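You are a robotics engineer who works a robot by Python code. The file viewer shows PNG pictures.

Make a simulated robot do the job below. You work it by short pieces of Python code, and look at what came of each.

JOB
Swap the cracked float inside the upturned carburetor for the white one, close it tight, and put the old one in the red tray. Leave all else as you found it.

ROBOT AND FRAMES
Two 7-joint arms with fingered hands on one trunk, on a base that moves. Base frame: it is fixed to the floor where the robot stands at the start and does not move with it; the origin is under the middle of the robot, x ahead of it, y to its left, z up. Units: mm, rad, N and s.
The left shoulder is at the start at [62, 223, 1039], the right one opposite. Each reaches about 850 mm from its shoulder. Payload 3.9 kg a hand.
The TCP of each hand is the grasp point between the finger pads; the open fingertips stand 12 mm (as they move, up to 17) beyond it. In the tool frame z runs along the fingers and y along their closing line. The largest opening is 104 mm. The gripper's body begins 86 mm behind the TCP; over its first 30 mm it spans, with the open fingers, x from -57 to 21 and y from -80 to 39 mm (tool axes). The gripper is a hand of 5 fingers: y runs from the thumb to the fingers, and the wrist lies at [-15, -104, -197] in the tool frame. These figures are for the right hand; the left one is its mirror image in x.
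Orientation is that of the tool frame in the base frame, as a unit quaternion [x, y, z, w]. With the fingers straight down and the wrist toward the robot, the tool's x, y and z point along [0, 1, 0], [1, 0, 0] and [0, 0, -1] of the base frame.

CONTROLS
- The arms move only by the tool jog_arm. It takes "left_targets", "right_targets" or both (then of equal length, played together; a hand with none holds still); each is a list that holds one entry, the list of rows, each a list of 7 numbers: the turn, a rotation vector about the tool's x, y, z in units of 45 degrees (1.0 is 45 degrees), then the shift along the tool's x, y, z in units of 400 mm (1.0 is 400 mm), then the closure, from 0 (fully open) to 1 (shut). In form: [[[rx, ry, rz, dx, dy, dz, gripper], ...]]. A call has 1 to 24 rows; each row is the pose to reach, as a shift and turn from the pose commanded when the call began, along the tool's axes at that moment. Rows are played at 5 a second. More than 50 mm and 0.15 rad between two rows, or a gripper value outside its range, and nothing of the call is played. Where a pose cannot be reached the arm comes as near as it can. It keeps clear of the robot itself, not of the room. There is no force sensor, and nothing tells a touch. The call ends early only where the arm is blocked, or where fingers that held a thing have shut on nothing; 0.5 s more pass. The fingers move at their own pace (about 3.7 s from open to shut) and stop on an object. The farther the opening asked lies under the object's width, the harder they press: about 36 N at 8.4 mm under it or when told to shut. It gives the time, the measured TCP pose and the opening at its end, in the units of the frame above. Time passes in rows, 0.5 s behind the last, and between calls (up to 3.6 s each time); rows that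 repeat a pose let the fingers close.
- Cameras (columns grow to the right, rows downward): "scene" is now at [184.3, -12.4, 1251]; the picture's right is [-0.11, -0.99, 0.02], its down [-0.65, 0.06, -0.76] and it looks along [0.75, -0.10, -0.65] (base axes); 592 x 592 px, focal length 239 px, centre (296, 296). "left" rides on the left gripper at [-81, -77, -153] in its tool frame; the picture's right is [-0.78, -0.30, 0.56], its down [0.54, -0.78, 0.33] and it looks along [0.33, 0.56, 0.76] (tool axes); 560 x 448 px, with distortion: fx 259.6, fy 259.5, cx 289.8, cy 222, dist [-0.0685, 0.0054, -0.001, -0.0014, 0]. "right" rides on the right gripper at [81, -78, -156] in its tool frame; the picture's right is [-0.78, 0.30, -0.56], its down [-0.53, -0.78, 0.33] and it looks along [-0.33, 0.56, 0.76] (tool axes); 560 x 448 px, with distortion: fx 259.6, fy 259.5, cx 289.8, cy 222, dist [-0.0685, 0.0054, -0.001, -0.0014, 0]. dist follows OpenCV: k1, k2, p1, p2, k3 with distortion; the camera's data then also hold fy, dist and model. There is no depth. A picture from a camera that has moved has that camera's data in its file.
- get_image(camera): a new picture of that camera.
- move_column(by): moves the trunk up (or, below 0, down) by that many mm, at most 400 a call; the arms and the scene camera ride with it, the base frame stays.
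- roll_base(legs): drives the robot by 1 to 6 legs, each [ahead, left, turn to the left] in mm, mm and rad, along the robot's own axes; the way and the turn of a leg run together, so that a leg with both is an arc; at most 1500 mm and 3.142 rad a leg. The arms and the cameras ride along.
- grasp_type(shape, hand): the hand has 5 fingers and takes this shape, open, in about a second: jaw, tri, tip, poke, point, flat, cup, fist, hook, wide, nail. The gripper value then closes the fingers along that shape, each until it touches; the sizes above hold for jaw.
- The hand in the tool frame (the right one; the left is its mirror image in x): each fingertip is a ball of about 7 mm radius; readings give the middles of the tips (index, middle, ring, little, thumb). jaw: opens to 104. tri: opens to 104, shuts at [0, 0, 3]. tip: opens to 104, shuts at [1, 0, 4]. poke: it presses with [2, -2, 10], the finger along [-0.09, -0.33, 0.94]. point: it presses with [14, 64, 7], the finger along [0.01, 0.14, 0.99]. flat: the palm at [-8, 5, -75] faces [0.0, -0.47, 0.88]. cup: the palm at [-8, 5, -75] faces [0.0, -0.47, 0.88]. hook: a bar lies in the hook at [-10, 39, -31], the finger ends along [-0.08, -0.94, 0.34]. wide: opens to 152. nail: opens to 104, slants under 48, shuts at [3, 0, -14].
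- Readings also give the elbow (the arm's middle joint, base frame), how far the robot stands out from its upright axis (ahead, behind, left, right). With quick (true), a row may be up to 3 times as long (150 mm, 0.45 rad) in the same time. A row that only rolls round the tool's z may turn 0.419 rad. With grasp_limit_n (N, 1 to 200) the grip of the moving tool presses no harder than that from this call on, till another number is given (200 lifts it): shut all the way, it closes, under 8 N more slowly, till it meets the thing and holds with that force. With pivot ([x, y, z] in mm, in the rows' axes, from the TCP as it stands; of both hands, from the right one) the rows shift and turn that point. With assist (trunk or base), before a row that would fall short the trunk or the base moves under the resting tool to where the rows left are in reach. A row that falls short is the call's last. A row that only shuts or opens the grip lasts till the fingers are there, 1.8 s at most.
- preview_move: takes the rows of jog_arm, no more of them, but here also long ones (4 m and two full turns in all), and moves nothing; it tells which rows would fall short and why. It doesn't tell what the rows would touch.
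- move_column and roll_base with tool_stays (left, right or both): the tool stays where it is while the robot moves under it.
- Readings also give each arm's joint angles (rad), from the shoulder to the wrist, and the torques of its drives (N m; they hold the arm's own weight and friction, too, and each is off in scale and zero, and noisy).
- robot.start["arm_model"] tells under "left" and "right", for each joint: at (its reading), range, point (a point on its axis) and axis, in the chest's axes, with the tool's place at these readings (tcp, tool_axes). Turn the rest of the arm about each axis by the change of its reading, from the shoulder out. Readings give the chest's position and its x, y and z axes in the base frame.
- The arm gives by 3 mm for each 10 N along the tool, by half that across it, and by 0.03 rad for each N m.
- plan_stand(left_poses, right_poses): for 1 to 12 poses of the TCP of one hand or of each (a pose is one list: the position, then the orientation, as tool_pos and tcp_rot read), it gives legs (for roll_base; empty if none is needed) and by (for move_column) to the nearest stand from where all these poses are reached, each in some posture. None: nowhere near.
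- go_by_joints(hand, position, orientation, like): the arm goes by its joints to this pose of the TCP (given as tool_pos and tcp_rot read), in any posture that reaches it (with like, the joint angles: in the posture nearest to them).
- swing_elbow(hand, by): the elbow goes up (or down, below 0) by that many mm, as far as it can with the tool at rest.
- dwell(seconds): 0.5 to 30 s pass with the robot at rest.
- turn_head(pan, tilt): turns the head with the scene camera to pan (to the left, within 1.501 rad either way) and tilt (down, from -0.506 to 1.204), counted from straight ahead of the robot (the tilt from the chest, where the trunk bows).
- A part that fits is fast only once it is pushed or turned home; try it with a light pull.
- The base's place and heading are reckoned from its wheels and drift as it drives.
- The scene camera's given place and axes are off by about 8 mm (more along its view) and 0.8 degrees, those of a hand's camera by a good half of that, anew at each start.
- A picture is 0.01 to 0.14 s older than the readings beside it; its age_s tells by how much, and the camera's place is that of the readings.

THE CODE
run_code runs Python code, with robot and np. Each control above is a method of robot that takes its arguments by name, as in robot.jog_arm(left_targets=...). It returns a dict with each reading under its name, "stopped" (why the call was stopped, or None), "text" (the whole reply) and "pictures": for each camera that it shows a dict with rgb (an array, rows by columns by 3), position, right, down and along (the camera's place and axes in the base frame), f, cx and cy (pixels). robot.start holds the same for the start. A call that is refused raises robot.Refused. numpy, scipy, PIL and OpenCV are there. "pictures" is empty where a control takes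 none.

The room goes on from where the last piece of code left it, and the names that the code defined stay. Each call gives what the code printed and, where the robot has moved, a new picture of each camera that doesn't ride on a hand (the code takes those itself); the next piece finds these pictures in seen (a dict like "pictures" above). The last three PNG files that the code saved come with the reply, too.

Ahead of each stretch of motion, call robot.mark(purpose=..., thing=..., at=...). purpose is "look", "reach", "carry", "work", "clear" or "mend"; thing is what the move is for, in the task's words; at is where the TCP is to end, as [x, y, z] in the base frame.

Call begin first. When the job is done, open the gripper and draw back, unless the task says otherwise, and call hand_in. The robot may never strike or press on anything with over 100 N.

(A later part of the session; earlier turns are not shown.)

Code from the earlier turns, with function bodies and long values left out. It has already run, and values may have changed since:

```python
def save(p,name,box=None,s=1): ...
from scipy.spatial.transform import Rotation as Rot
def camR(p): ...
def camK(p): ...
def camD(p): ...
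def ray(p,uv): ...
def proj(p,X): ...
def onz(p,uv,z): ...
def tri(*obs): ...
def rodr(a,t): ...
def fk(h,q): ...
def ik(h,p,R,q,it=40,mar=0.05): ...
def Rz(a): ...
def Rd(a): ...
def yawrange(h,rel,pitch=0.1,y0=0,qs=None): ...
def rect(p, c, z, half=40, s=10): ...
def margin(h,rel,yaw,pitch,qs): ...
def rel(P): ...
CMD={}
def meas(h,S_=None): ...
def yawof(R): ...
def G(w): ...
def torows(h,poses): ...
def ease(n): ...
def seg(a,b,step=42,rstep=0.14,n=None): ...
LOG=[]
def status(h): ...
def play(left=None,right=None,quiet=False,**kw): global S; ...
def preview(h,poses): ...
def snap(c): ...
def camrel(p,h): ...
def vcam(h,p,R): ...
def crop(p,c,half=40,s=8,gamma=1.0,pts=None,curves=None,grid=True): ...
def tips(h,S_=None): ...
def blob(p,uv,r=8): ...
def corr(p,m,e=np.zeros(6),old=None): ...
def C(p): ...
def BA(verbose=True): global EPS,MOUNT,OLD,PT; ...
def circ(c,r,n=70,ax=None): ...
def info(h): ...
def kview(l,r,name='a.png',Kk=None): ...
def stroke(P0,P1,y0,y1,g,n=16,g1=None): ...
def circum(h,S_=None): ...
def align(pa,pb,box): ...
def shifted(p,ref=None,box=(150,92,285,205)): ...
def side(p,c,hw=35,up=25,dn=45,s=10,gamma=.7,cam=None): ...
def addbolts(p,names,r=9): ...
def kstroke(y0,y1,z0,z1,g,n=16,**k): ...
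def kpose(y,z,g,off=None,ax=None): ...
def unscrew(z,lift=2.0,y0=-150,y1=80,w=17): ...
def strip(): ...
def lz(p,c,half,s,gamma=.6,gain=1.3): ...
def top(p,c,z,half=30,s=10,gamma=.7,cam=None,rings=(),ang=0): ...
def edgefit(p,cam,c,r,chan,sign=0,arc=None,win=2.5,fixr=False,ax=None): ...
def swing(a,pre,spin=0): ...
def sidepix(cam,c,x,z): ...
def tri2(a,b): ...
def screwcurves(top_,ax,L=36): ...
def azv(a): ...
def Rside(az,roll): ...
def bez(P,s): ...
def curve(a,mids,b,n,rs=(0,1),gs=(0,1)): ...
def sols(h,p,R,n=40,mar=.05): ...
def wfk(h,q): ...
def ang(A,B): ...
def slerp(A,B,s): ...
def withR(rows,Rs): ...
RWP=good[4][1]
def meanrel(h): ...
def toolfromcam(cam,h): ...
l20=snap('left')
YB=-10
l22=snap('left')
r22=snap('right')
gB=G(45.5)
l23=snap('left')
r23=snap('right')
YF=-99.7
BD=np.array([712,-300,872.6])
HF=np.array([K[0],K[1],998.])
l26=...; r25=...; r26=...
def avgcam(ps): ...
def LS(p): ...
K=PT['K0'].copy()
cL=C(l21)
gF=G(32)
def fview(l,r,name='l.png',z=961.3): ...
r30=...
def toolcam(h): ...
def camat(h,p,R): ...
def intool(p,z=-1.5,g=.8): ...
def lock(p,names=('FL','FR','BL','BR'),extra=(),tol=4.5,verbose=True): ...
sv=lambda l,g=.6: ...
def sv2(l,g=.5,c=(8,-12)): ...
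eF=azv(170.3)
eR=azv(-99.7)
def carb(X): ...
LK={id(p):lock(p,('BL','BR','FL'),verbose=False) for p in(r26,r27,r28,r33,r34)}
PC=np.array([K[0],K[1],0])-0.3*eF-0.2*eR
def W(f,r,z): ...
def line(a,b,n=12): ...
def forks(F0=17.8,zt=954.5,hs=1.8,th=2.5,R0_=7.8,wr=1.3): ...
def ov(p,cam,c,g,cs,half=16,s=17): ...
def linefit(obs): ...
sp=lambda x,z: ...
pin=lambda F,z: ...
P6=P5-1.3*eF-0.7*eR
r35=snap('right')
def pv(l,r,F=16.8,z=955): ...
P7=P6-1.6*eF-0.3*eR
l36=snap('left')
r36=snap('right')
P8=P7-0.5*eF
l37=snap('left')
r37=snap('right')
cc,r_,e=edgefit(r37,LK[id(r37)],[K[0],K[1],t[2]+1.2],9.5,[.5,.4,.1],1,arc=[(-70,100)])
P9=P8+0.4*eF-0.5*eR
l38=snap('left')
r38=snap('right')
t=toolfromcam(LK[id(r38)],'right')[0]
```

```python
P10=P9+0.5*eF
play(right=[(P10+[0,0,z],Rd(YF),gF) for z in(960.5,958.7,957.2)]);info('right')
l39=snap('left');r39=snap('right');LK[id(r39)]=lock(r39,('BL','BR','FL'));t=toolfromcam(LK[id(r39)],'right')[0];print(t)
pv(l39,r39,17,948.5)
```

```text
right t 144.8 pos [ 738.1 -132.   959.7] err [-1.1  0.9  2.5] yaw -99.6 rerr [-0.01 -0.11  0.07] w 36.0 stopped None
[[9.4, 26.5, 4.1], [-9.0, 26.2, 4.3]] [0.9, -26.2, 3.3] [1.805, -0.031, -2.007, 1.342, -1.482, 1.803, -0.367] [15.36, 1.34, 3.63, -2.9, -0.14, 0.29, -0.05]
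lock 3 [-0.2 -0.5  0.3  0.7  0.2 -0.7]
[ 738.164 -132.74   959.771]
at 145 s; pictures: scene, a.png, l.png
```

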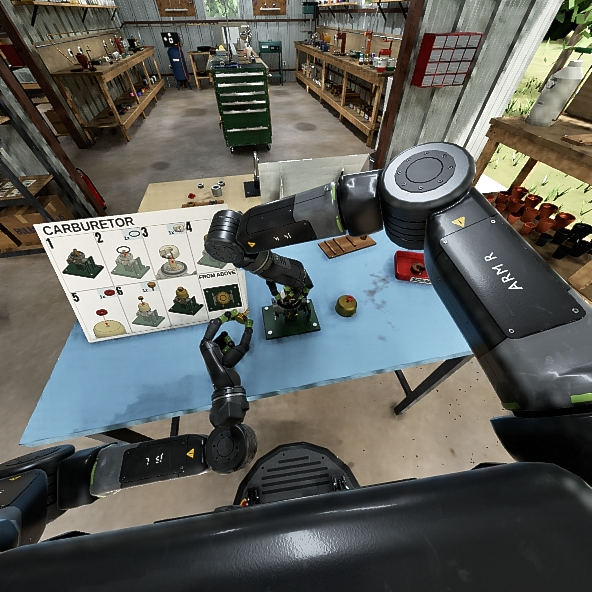

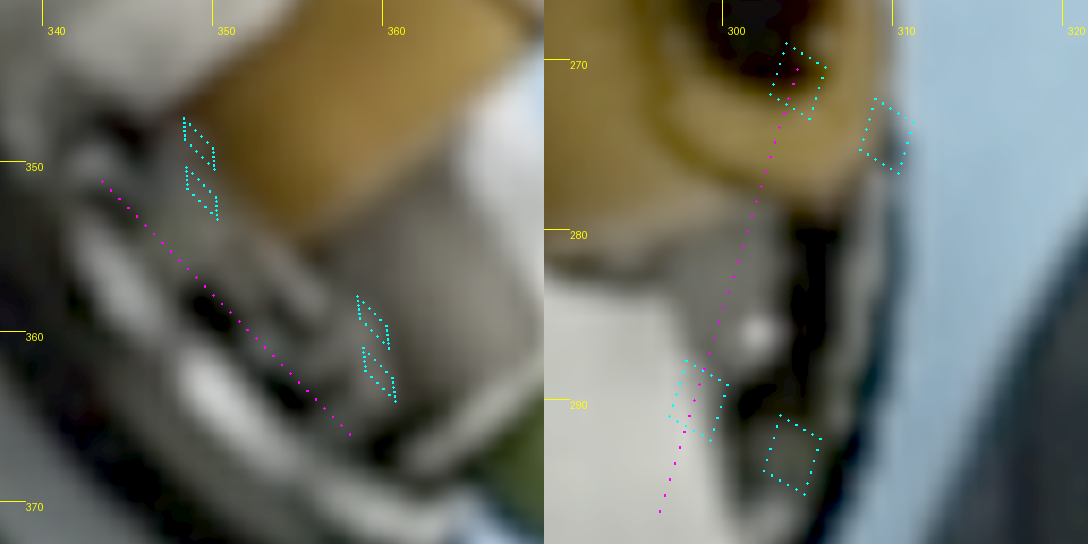

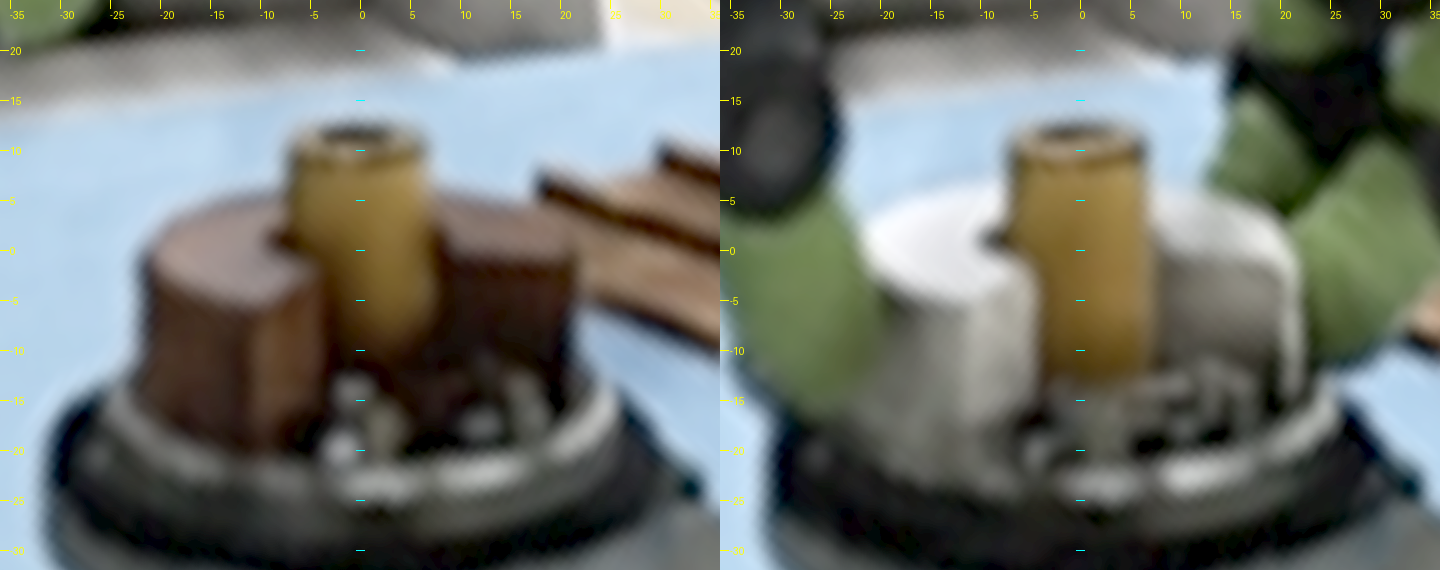

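```python
P11=P10+1.3*eR+0.3*eF
play(right=[(P11+[0,0,957.6],Rd(YF),gF)],quiet=True)
robot.mark(purpose='clear',thing='white float',at=[737,-134,998])
play(right=[(P11+[0,0,958.3],Rd(YF),G(42)),(P11+[0,0,959.5],Rd(YF),G(49)),(P11+[0,0,961],Rd(YF),G(55)),(P11+[0,0,969],Rd(YF),G(60)),(P11+[-1,0,984],Rd(YF),G(64)),(HF,Rd(YF),G(68))]);info('right')
l40=snap('left');r40=snap('right');LK[id(r40)]=lock(r40,('BL','BR','FL'))
cc,r_,e=edgefit(r40,LK[id(r40)],[K[0],K[1],961.3],9.5,[.5,.4,.1],1,arc=[(-70,100)]);print(carb(cc),r_,e)
save(np.hstack([sv(l26),sv(l40)]),'l.png')
save(np.hstack([top(p,K,961.3,40,9,g,cam=LK[id(p)],rings=[(0,0,21.3)]) for p,g in((r26,.55),(r40,.7))]),'a.png')
```

```text
right t 147.6 pos [ 736.5 -131.2  997.6] err [-0.4  2.6 -0.4] yaw -99.6 rerr [ 0.1  -0.12  0.07] w 68.4 stopped None
[[9.0, 40.2, 3.8], [-8.9, 41.8, 3.6]] [-0.2, -41.3, 2.5] [1.869, -0.014, -1.965, 1.365, -1.442, 1.855, -0.382] [17.24, 1.69, 4.52, -3.38, -0.2, 0.75, -0.06]
lock 3 [-0.1 -0.6 -0.3  0.3  1.6 -0.3]
[  0.4   0.3 961.3] 9.415555970572836 0.10143486560366251
at 148 s; pictures: scene, l.png, a.png
```

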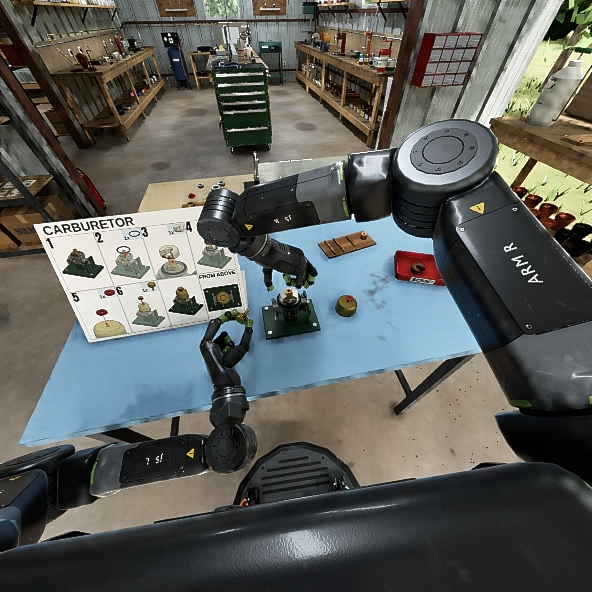

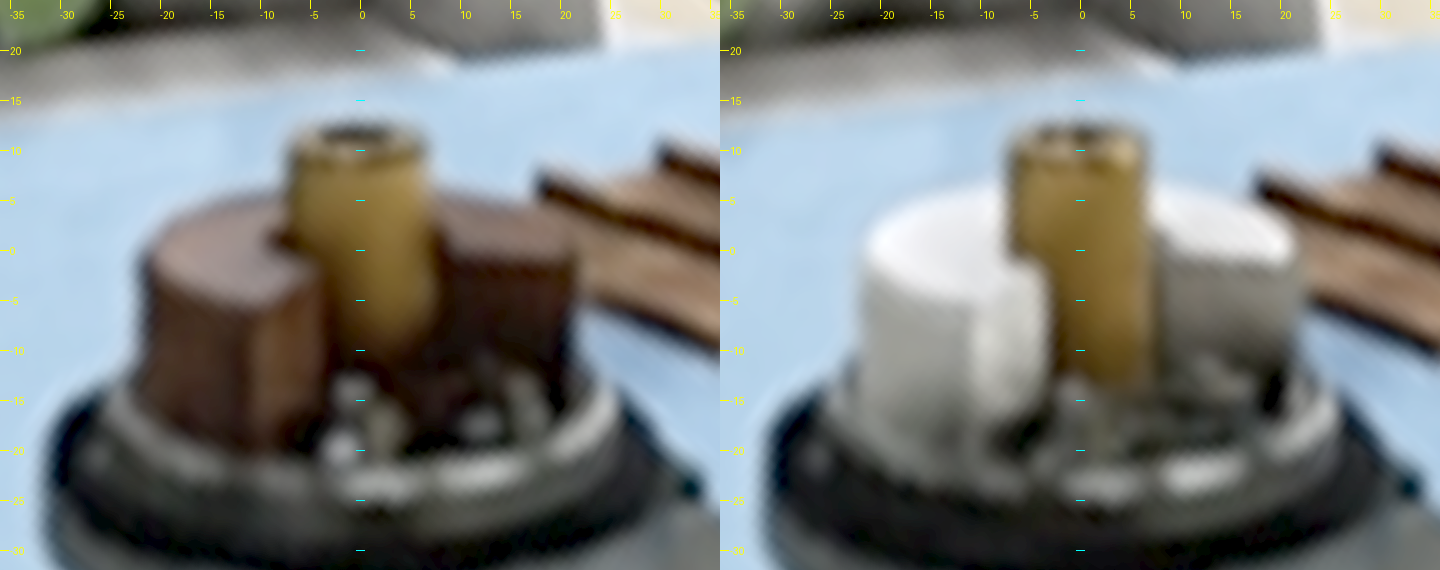

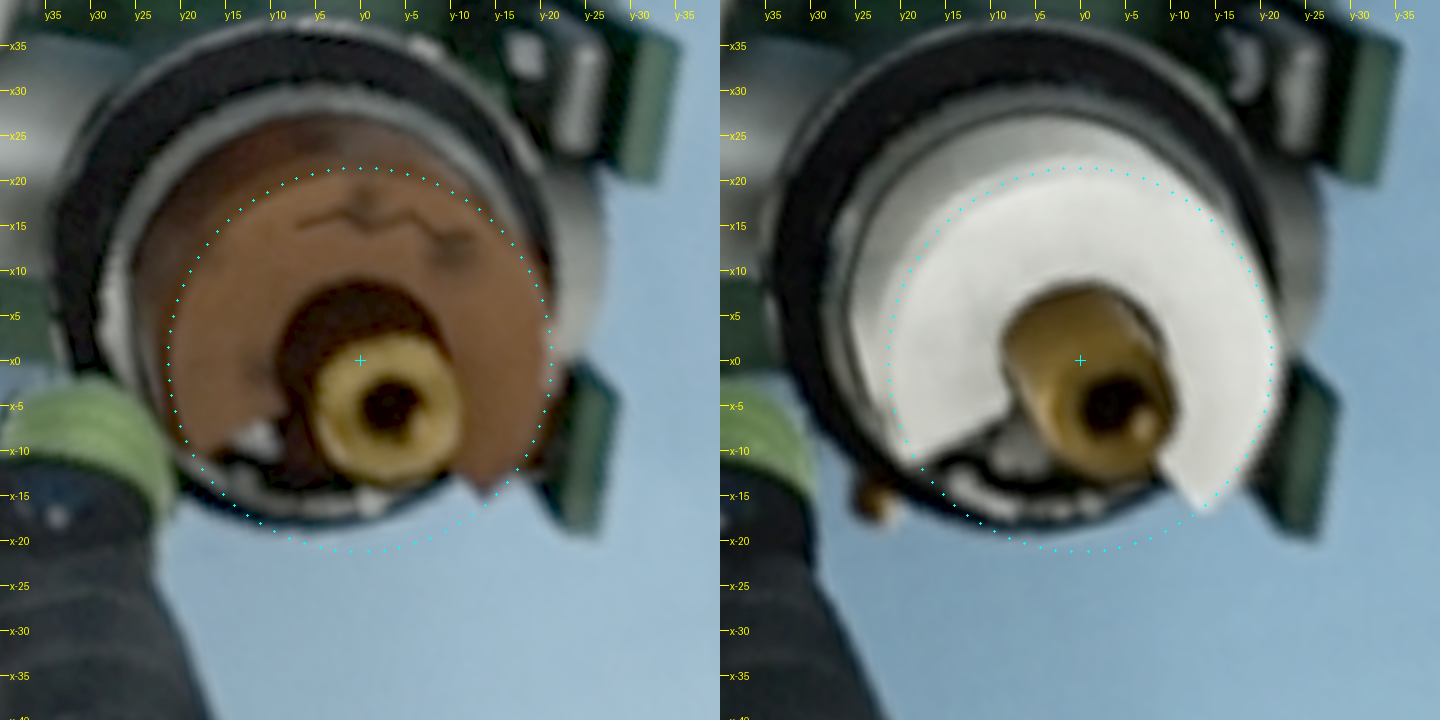

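```python
print(onz(C(r30),(147.5,32),884.8),onz(C(r25),(297.5,267),884.8))
robot.mark(purpose='reach',thing='float bowl',at=[712,-300,873])
c=CMD['right'];BG=BD+[0,0,0.4]
rows=curve(c,[c[0]+[-5,-60,25],BG+[0,0,140]],(BG+[0,0,30],Rd(YB),G(74)),13)+[(BG+[0,0,z],Rd(YB),G(74)) for z in(17,6,0)]
r=preview('right',rows)
if 'every row' in r['text']:
    play(right=rows+[(BG,Rd(YB),gB)]*2);info('right');print(circum('right'))
    r41=snap('right');save(np.hstack([crop(r23,(290,268),56,6,.7),crop(r41,(290,268),56,6,.7)]),'r.png')
```

```text
[ 710.5   -299.372  884.8  ] [ 711.129 -295.735  884.8  ]
every row is in reach
right fingertips at the last pose, as now bent (base frame): [[753.0, -298.0, 869.0], [750.0, -315.0, 869.0], [700.0, -323.0, 927.0], [697.0, -334.0, 934.0], [670.0, -292.0, 869.0]]
right t 153.4 pos [ 710.7 -299.   872.8] err [-1.3  1.  -0.2] yaw -10.0 rerr [0.   0.   0.02] w 48.1 stopped None
[[8.5, 30.7, 3.7], [-9.1, 29.3, 3.5]] [-0.1, -34.3, 2.7] [1.717, 0.824, -2.171, 1.965, -2.45, 0.887, -1.627] [14.59, -0.83, 6.05, -1.01, -0.6, 0.08, 0.03]
(array([ 2.2, -1.5]), 32.8, array([ 709.6, -296.6,  869.5]))
at 153 s; pictures: scene, r.png
```

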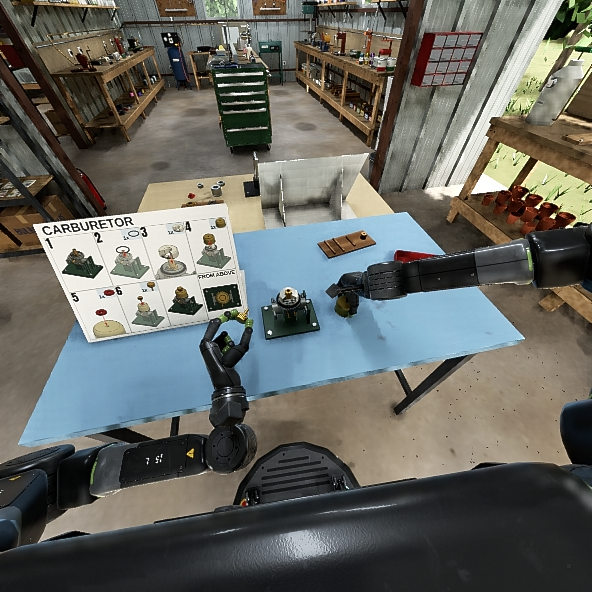

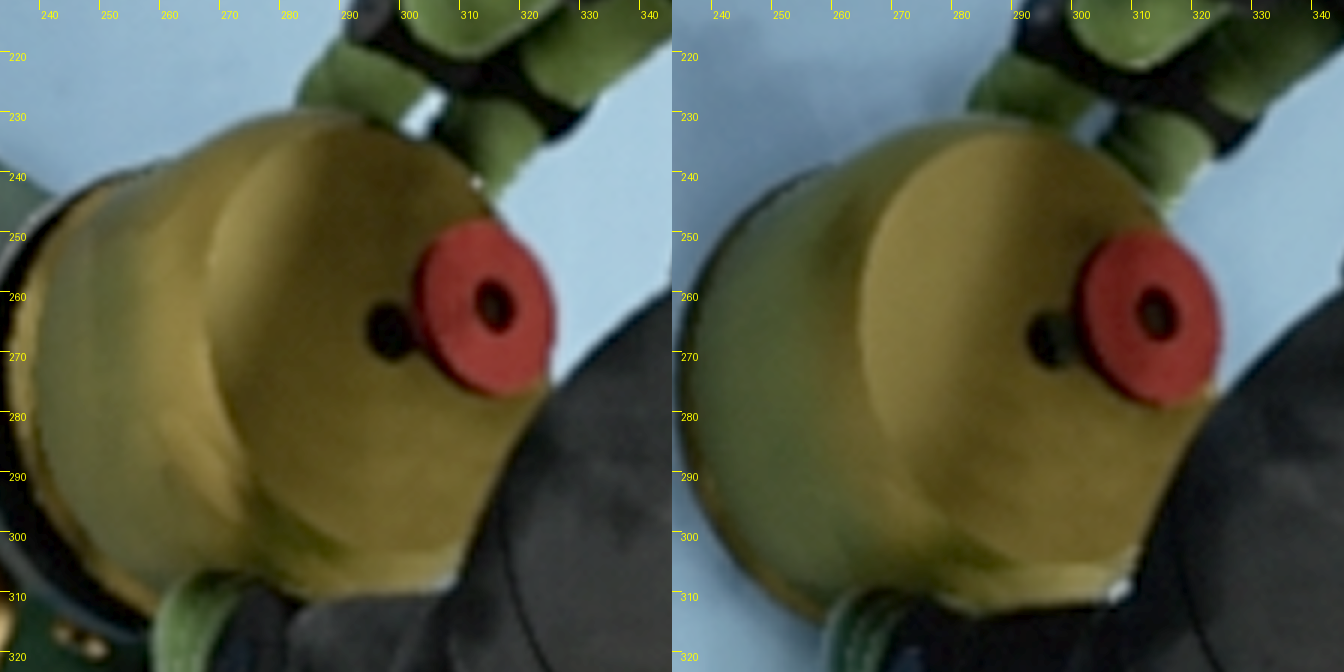

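```python
robot.mark(purpose='carry',thing='float bowl (back onto the carburetor)',at=[737,-134,964])
c=CMD['right'];PB2=np.array([737.2,-133.9,0])
rows=[(BG+[0,0,6],Rd(YB),gB)];rows+=curve(rows[0],[BG+[0,0,90],[716,-290,1040],PB2+[0,-15,1042]],(PB2+[0,0,1014],Rd(YB),gB),13)+[(PB2+[0,0,z],Rd(YB),gB) for z in(1003,994,988)]
r=preview('right',rows+[(PB2+[0,0,962],Rd(YB),gB)])
def bview(l,r,zt):
    cam=lock(r,('BL','FL','FR'));LK[id(r)]=cam;t,R=toolfromcam(cam,'right');print('tool',t)
    dz=zt-976.5;cs=[circ([PC[0],PC[1],z+dz],r_,60) for z,r_ in((976.5,23.3),(976.5,3.3),(942.3,30.2))]
    save(np.hstack([crop(LS(l),proj(cL,[K[0],K[1],960+dz/2])[0],45,8,.6,curves=[proj(cL,x) for x in cs]),crop(r,(278,272),52,7,.6,curves=[proj(cam,x) for x in cs])[:720]]),'a.png')
if 'every row' in r['text']:
    play(right=rows);info('right')
    l42=snap('left');r42=snap('right');bview(l42,r42,meas('right')[0][2]+11.5)
```

```text
every row is in reach
right fingertips at the last pose, as now bent (base frame): [[769.0, -130.0, 958.0], [765.0, -147.0, 958.0], [728.0, -157.0, 1027.0], [724.0, -169.0, 1032.0], [702.0, -127.0, 958.0]]
right t 157.3 pos [ 736.  -131.4  988.2] err [-1.2  2.5  0.2] yaw -10.0 rerr [-0.16  0.01  0.02] w 48.6 stopped None
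[[8.5, 30.7, 3.7], [-8.3, 28.9, 3.9]] [-0.3, -36.6, 3.2] [1.941, 0.386, -2.002, 1.962, -2.072, 1.164, -1.466] [16.28, 0.64, 5.89, -3.03, -0.69, 0.12, -0.1]
lock 3 [-0.2  0.3  0.3 -1.2 -0.2  0.5]
tool [ 736.884 -130.879  988.709]
at 157 s; pictures: scene, a.png
```

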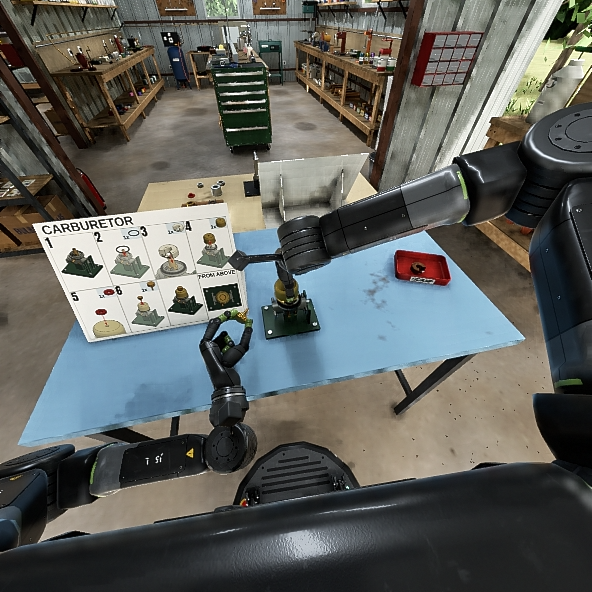

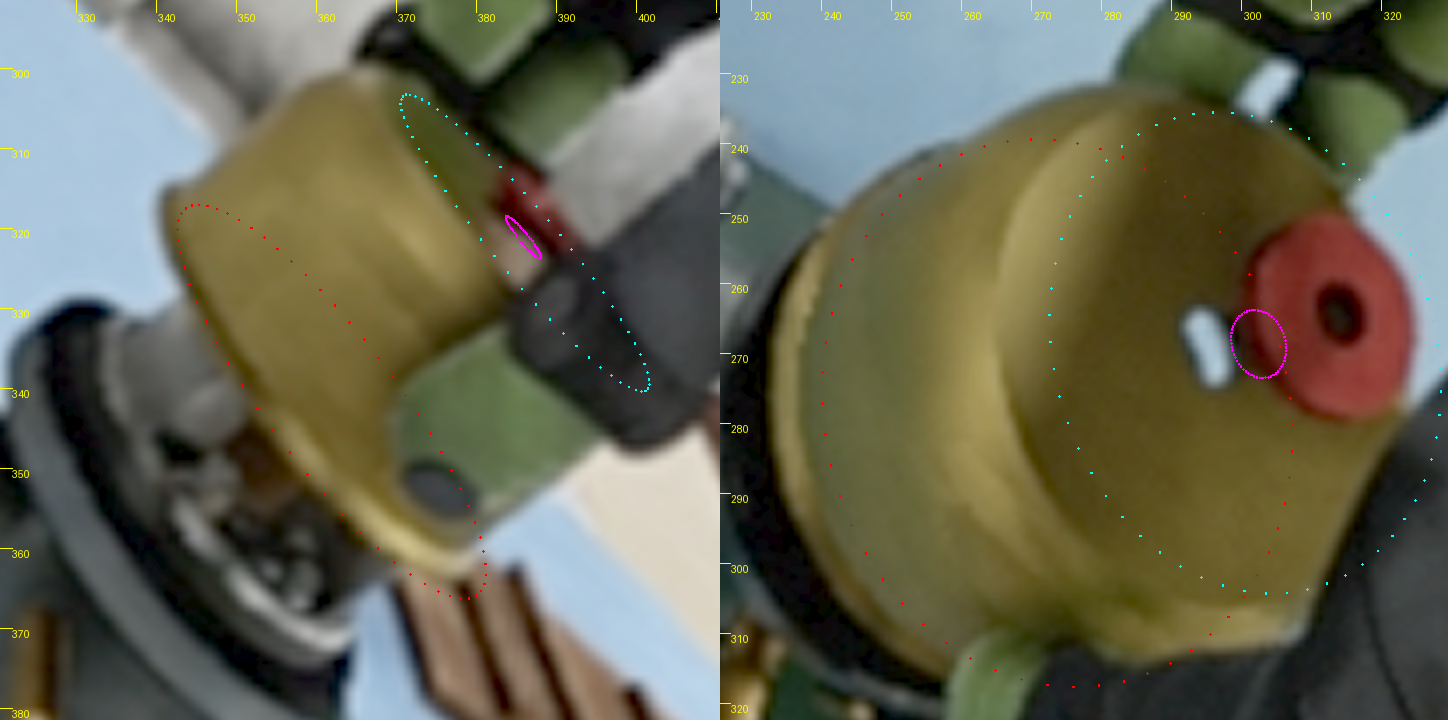

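```python
def bowlfit(l,r,z0):
    cam=LK[id(r)];ls=LS(l);out=None
    ct,rt,e=edgefit(r,cam,onz(cam,(296,267.8),z0),3.4,[.5,.4,.1],1,win=1.5,arc=[(0,360)])
    im=side(ls,[PC[0],PC[1],z0-18],hw=40,up=4,dn=4,s=10,gamma=1,cam=cL).astype(float)[20:]
    b=(im[...,2]-im[...,0]).mean(0);seg_=b[60:180];th=(seg_[:15].mean()+seg_[-15:].mean())/2;x=(60+np.argmax(seg_<th))/10-40
    return (ct-PC).round(1),round(rt,1),round(x,1)
LK[id(r22)]=lock(r22,('BL','FL','FR'));LK[id(r23)]=lock(r23,('BL','FL','FR'))
print(bowlfit(l22,r22,976.5),bowlfit(l23,r23,985.3),bowlfit(l42,r42,999.7))
d=onz(LK[id(r42)],(295.7,268.2),999.7)-PC;print(d)
PB3=PB2-[d[0],d[1]-0.3,0]
play(right=[(PB3+[0,0,z],Rd(YB),gB) for z in(987,983,978,973.5)]);info('right')
l43=snap('left');r43=snap('right');z0=meas('right')[0][2]+11.3;bview(l43,r43,z0);print(bowlfit(l43,r43,z0))
```

```text
lock 3 [-0.6  0.7  0.  -0.3  0.6 -0.5]
lock 3 [-0.6  0.5  0.3 -0.4 -0.6  0.1]
(array([  0.7,  -0.8, 976.5]), np.float64(3.5), np.float64(-28.5)) (array([ -0.6,  -0.6, 985.3]), np.float64(3.5), np.float64(-28.2)) (array([ -1.1,   6.1, 999.7]), np.float64(3.6), np.float64(-31.5))
[ -1.501   5.405 999.7  ]
right t 158.7 pos [ 736.8 -137.3  974.3] err [-1.9  1.7  0.8] yaw -10.0 rerr [-0.15  0.18  0.02] w 48.6 stopped None
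[[8.5, 30.7, 3.7], [-8.3, 28.9, 3.9]] [-0.3, -36.6, 3.2] [1.911, 0.398, -2.023, 1.96, -2.115, 1.148, -1.456] [16.01, 0.81, 5.99, -2.4, -0.79, 0.16, 0.01]
lock 3 [-0.5  0.6  0.4 -1.   0.3 -0.7]
tool [ 737.471 -137.22   973.474]
(array([ -2. ,  -0.5, 985.6]), np.float64(2.9), np.float64(-27.1))
at 159 s; pictures: scene, a.png
```

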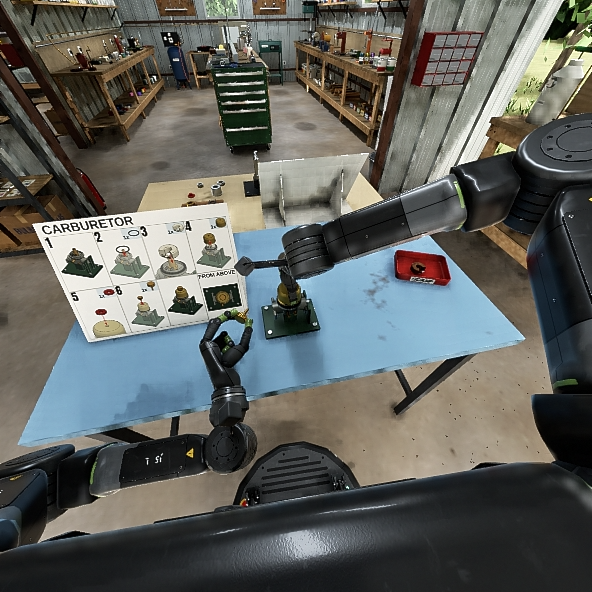

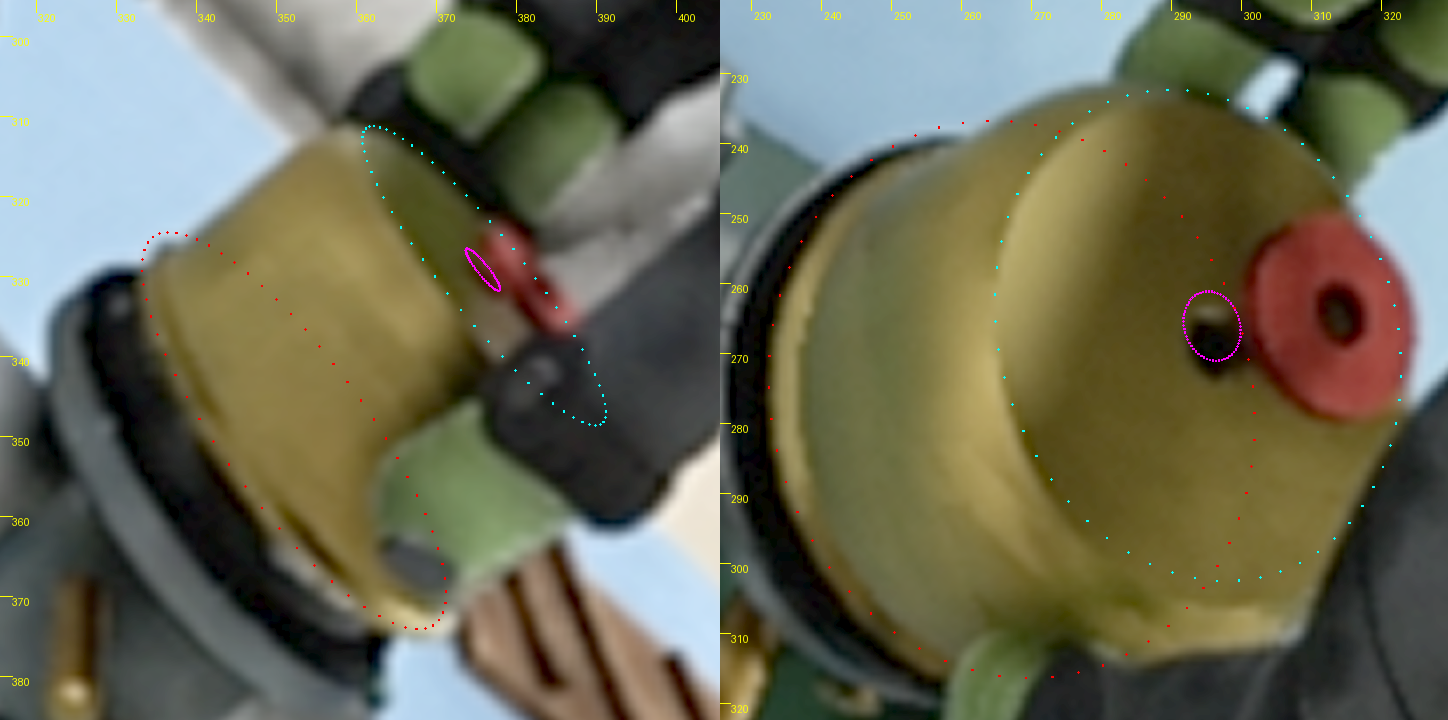

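```python
PB4=PB3+[1.5,0.6,0]
play(right=[(PB4+[0,0,z],Rd(YB),gB) for z in(973,971.5,969.5,967.5)]);info('right')
l44=snap('left');r44=snap('right');z0=meas('right')[0][2]+11.0;bview(l44,r44,z0);print(bowlfit(l44,r44,z0))
bs=lambda l:side(LS(l),[PC[0],PC[1],960],hw=38,up=28,dn=38,s=8,gamma=.6,cam=cL)
save(np.hstack([bs(l22),bs(l44)]),'l.png')
```

```text
right t 160.5 pos [ 739.5 -137.3  966.9] err [-0.7  1.1 -0.6] yaw -10.0 rerr [-0.15  0.18  0.02] w 48.7 stopped None
[[8.5, 30.7, 3.7], [-9.3, 29.5, 4.3]] [-0.3, -36.6, 3.2] [1.899, 0.393, -2.028, 1.95, -2.128, 1.143, -1.454] [16.4, 1.2, 5.95, -3.19, -0.82, 0.12, -0.13]
lock 3 [-0.4  0.1  0.2 -0.7  0.7 -0.2]
tool [ 739.956 -137.244  967.352]
(array([  1.5,  -2.8, 977.9]), np.float64(3.5), np.float64(-28.0))
at 161 s; pictures: scene, a.png, l.png
```

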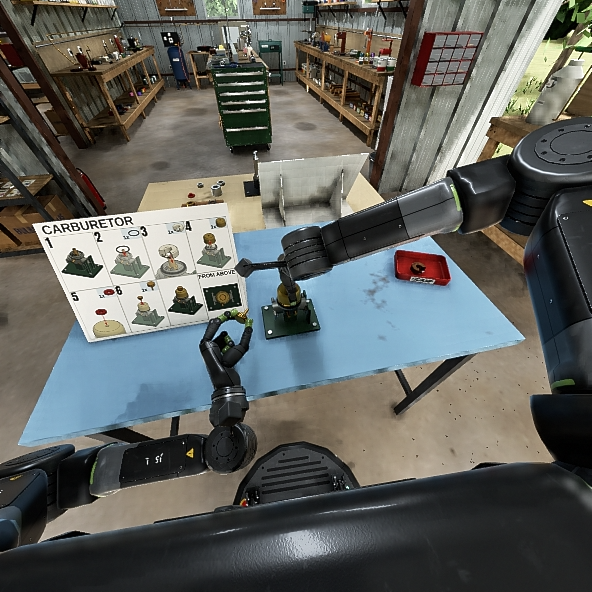

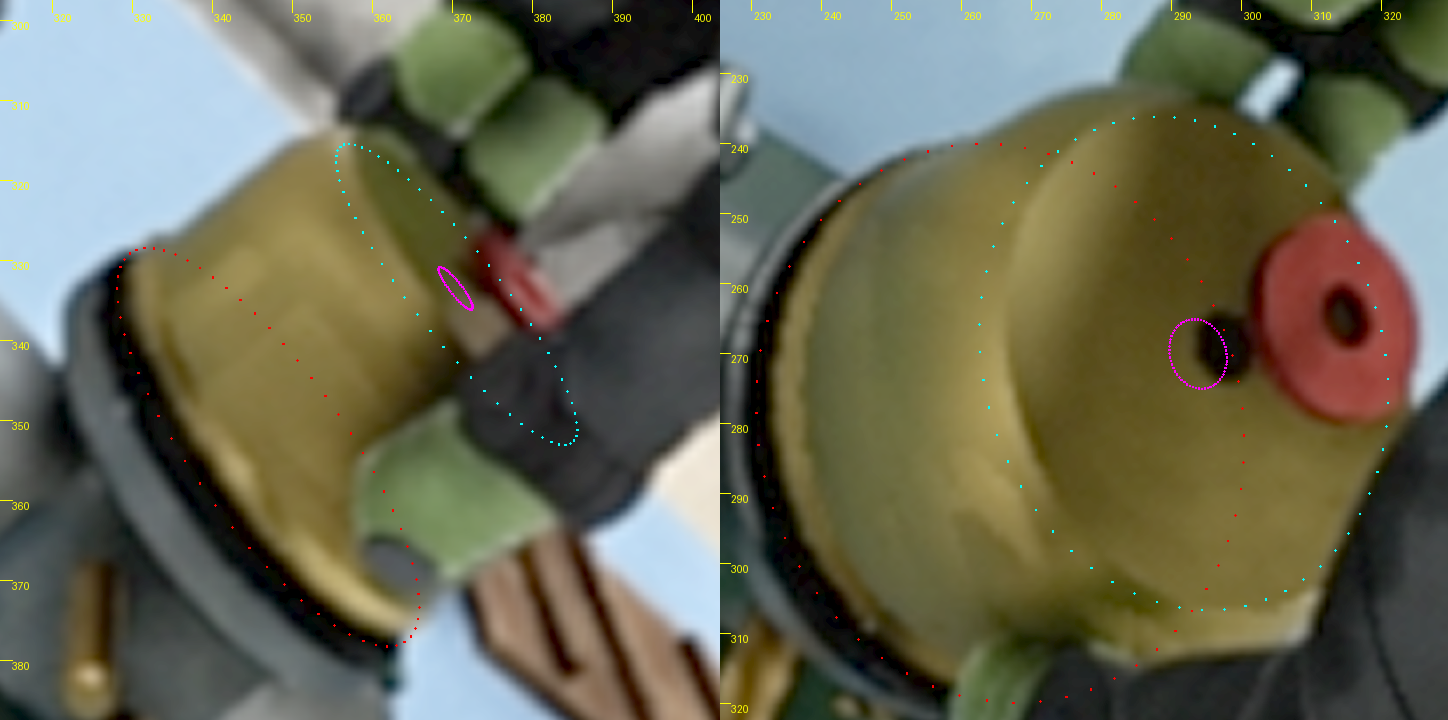

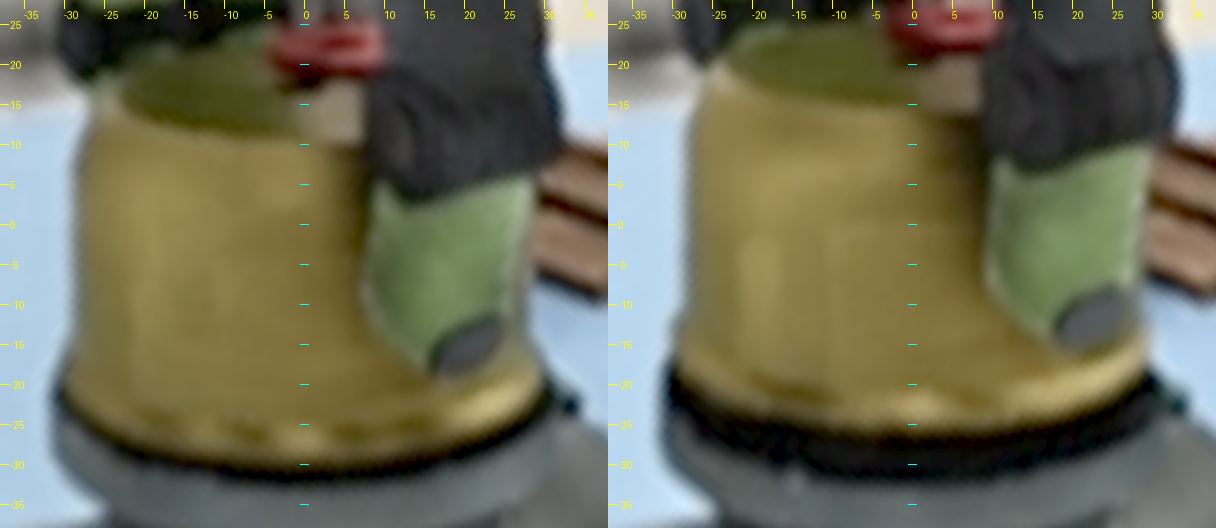

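```python
PB5=PB4+[-0.4,0.6,0]
play(right=[(PB5+[0,0,z],Rd(YB),gB) for z in(965.5,963.7,962.2)]);info('right')
l45=snap('left');r45=snap('right');bview(l45,r45,976.5);print(bowlfit(l45,r45,976.5))
save(np.hstack([bs(l22),bs(l45)]),'l.png')
```

```text
right t 161.3 pos [ 740.  -136.5  963.8] err [0.2 1.3 1.6] yaw -10.1 rerr [-0.18 -0.15 -0.14] w 48.6 stopped None
[[8.5, 30.7, 3.7], [-9.3, 29.5, 4.3]] [-0.3, -36.6, 3.2] [1.89, 0.391, -2.032, 1.951, -2.143, 1.143, -1.442] [14.28, 0.77, 4.3, -2.36, -0.36, 0.21, -0.14]
lock 3 [-0.4  0.4  0.4 -0.3 -0.6  0.4]
tool [ 739.315 -136.581  963.791]
(array([  0.2,  -0.7, 976.5]), np.float64(3.6), np.float64(-28.2))
at 161 s; pictures: scene, a.png, l.png
```

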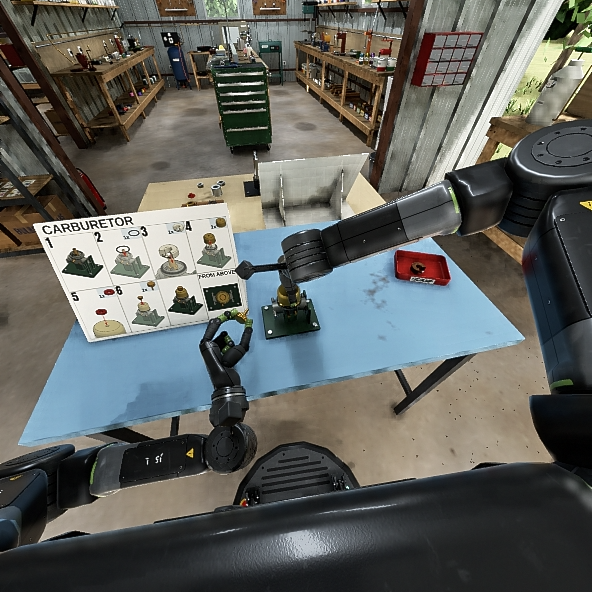

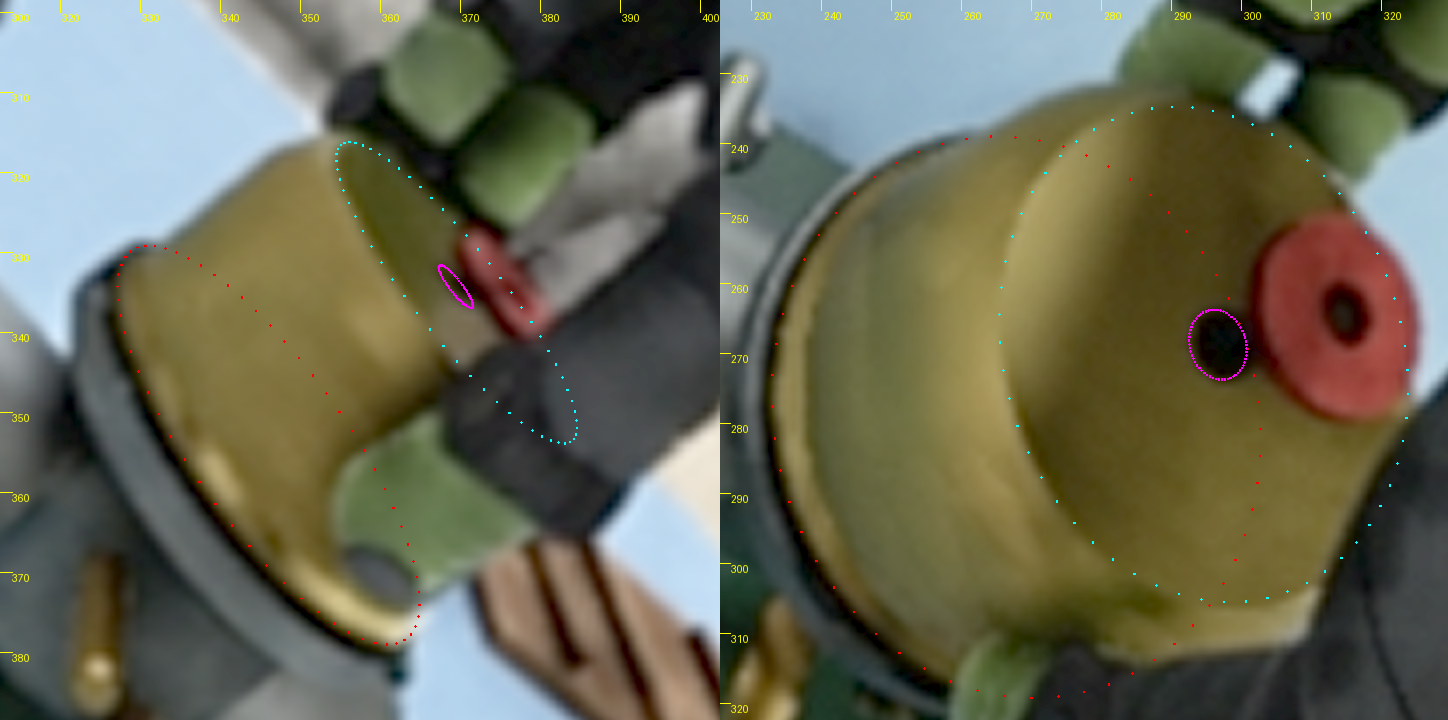

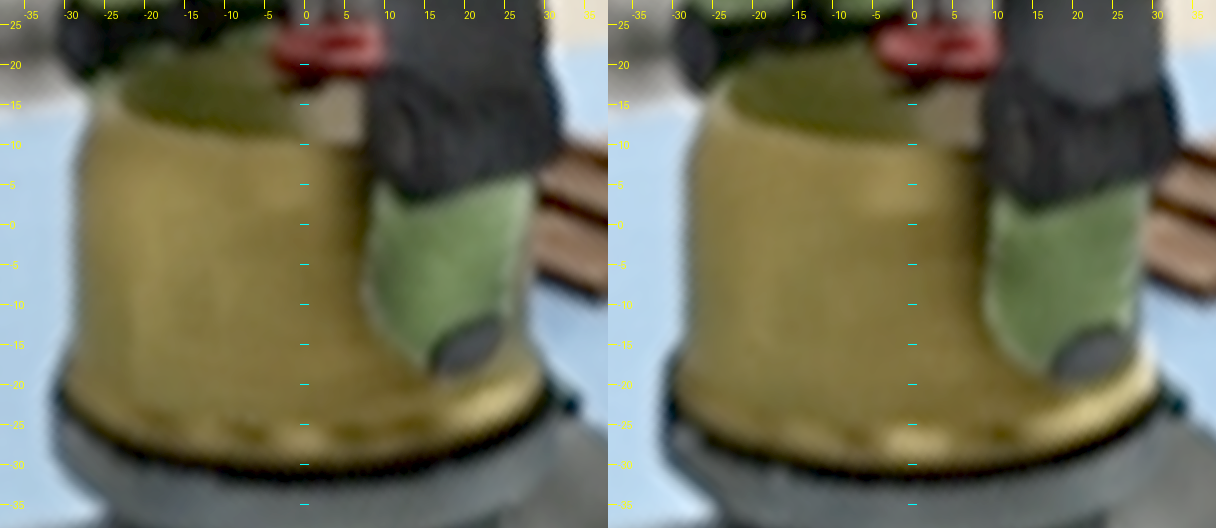

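```python
el=np.array([meas('left',s)[0]-c['left'][0] for c,s in LOG if np.allclose(c['left'][0],CMD['left'][0])]);print(len(el),el.mean(0),el.std(0))
rl_=np.degrees(np.mean([Rot.from_matrix(meas('left',s)[1]@c['left'][1].T).as_rotvec() for c,s in LOG if np.allclose(c['left'][0],CMD['left'][0])],0));print(rl_)
CMD['left'][0]=CMD['left'][0]+el.mean(0)*0.8
c=CMD['right'];op=(c[0]+[0,0,1],c[1],G(72));lift=(c[0]+[0,0,42],c[1],G(76))
RW=(np.array([615.9,-298.4,997.2]),Rd(25),G(76))
rr=[(c[0]+[0,0,10],c[1],G(76)),(c[0]+[0,0,26],c[1],G(76)),lift]+curve(lift,[lift[0]+[-20,-30,25]],RW,8)
preview('right',[op]+rr)
c=CMD['left'];YS=70;HS=np.array([743.7,-145.8,1022.])
best=None
for name,Rs in[('direct',[c[1],Rd(YS)]),('rwp',[c[1],RWP,Rd(YS)]),('rwp40',[c[1],RWP,Rd(40),Rd(YS)]),('rwp20',[c[1],RWP,Rd(20),Rd(YS)])]:
    rows=withR(curve(c,[c[0]+[10,-20,60],HS+[-5,15,60]],(HS+[0,0,10],Rd(YS),c[2]),22),Rs)+[(HS+[0,0,4],Rd(YS),c[2]),(HS,Rd(YS),c[2])]
    r=preview('left',rows);print(name)
    if 'every row' in r['text'] and best is None:best=rows
l46=snap('left');save(np.hstack([crop(l20,(302,262),40,9,.7),crop(l46,(302,262),40,9,.7)]),'l.png')
save(crop(r43,(70,265),70,6,.8),'a.png')
```

```text
28 [1.197 2.624 0.745] [1.326 1.046 0.731]
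[ 0.082 -0.102  0.074]
every row is in reach
right fingertips at the last pose, as now bent (base frame): [[640.0, -277.0, 992.0], [646.0, -293.0, 992.0], [622.0, -323.0, 1061.0], [625.0, -334.0, 1066.0], [583.0, -313.0, 993.0]]
left hand would fall short: row 10, 11, 12, 13, 14, 15, 16, 17, 18, 19, 20, 21, 22, 23, 24 (row 10: the arm would meet the robot's body; short by 4.0 mm and 0.035 rad; the last pose is in reach with the trunk moved by -100.0 mm; with assist the robot looks for a place from which the rows are in reach)
left fingertips at the last pose, as now bent (base frame): [[756.0, -133.0, 1018.0], [740.0, -126.0, 1019.0], [718.0, -141.0, 1087.0], [706.0, -139.0, 1092.0], [737.0, -162.0, 1021.0]]
direct
left hand would fall short: row 7, 14, 15, 16, 17, 18, 19, 20, 21, 22, 23, 24 (row 7: joint 4 at its end (1 is at the shoulder); short by 9.0 mm and 0.087 rad; the last pose is in reach with the trunk moved by -100.0 mm; with assist the robot looks for a place from which the rows are in reach)
left fingertips at the last pose, as now bent (base frame): [[756.0, -133.0, 1018.0], [740.0, -126.0, 1019.0], [718.0, -141.0, 1087.0], [706.0, -139.0, 1092.0], [737.0, -162.0, 1021.0]]
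rwp
left hand would fall short: row 6, 7, 11, 12, 13, 14, 15, 16, 17, 18, 19, 20, 21, 22, 23, 24 (row 6: joint 4 at its end (1 is at the shoulder); short by 8.0 mm and 0.105 rad; the last pose is in reach with the trunk moved by -100.0 mm; with assist the robot looks for a place from which the rows are in reach)
left fingertips at the last pose, as now bent (base frame): [[756.0, -133.0, 1018.0], [740.0, -126.0, 1019.0], [718.0, -141.0, 1087.0], [706.0, -139.0, 1092.0], [737.0, -162.0, 1021.0]]
rwp40
left hand would fall short: row 5, 6, 7, 8, 13, 14, 15, 16, 17, 18, 19, 20, 21, 22, 23, 24 (row 5: joint 4 at its end (1 is at the shoulder); short by 5.0 mm and 0.087 rad; the last pose is in reach with the trunk moved by -100.0 mm; with assist the robot looks for a place from which the rows are in reach)
left fingertips at the last pose, as now bent (base frame): [[756.0, -133.0, 1018.0], [740.0, -126.0, 1019.0], [718.0, -141.0, 1087.0], [706.0, -139.0, 1092.0], [737.0, -162.0, 1021.0]]
rwp20
at 161 s; pictures: scene, l.png, a.png
```

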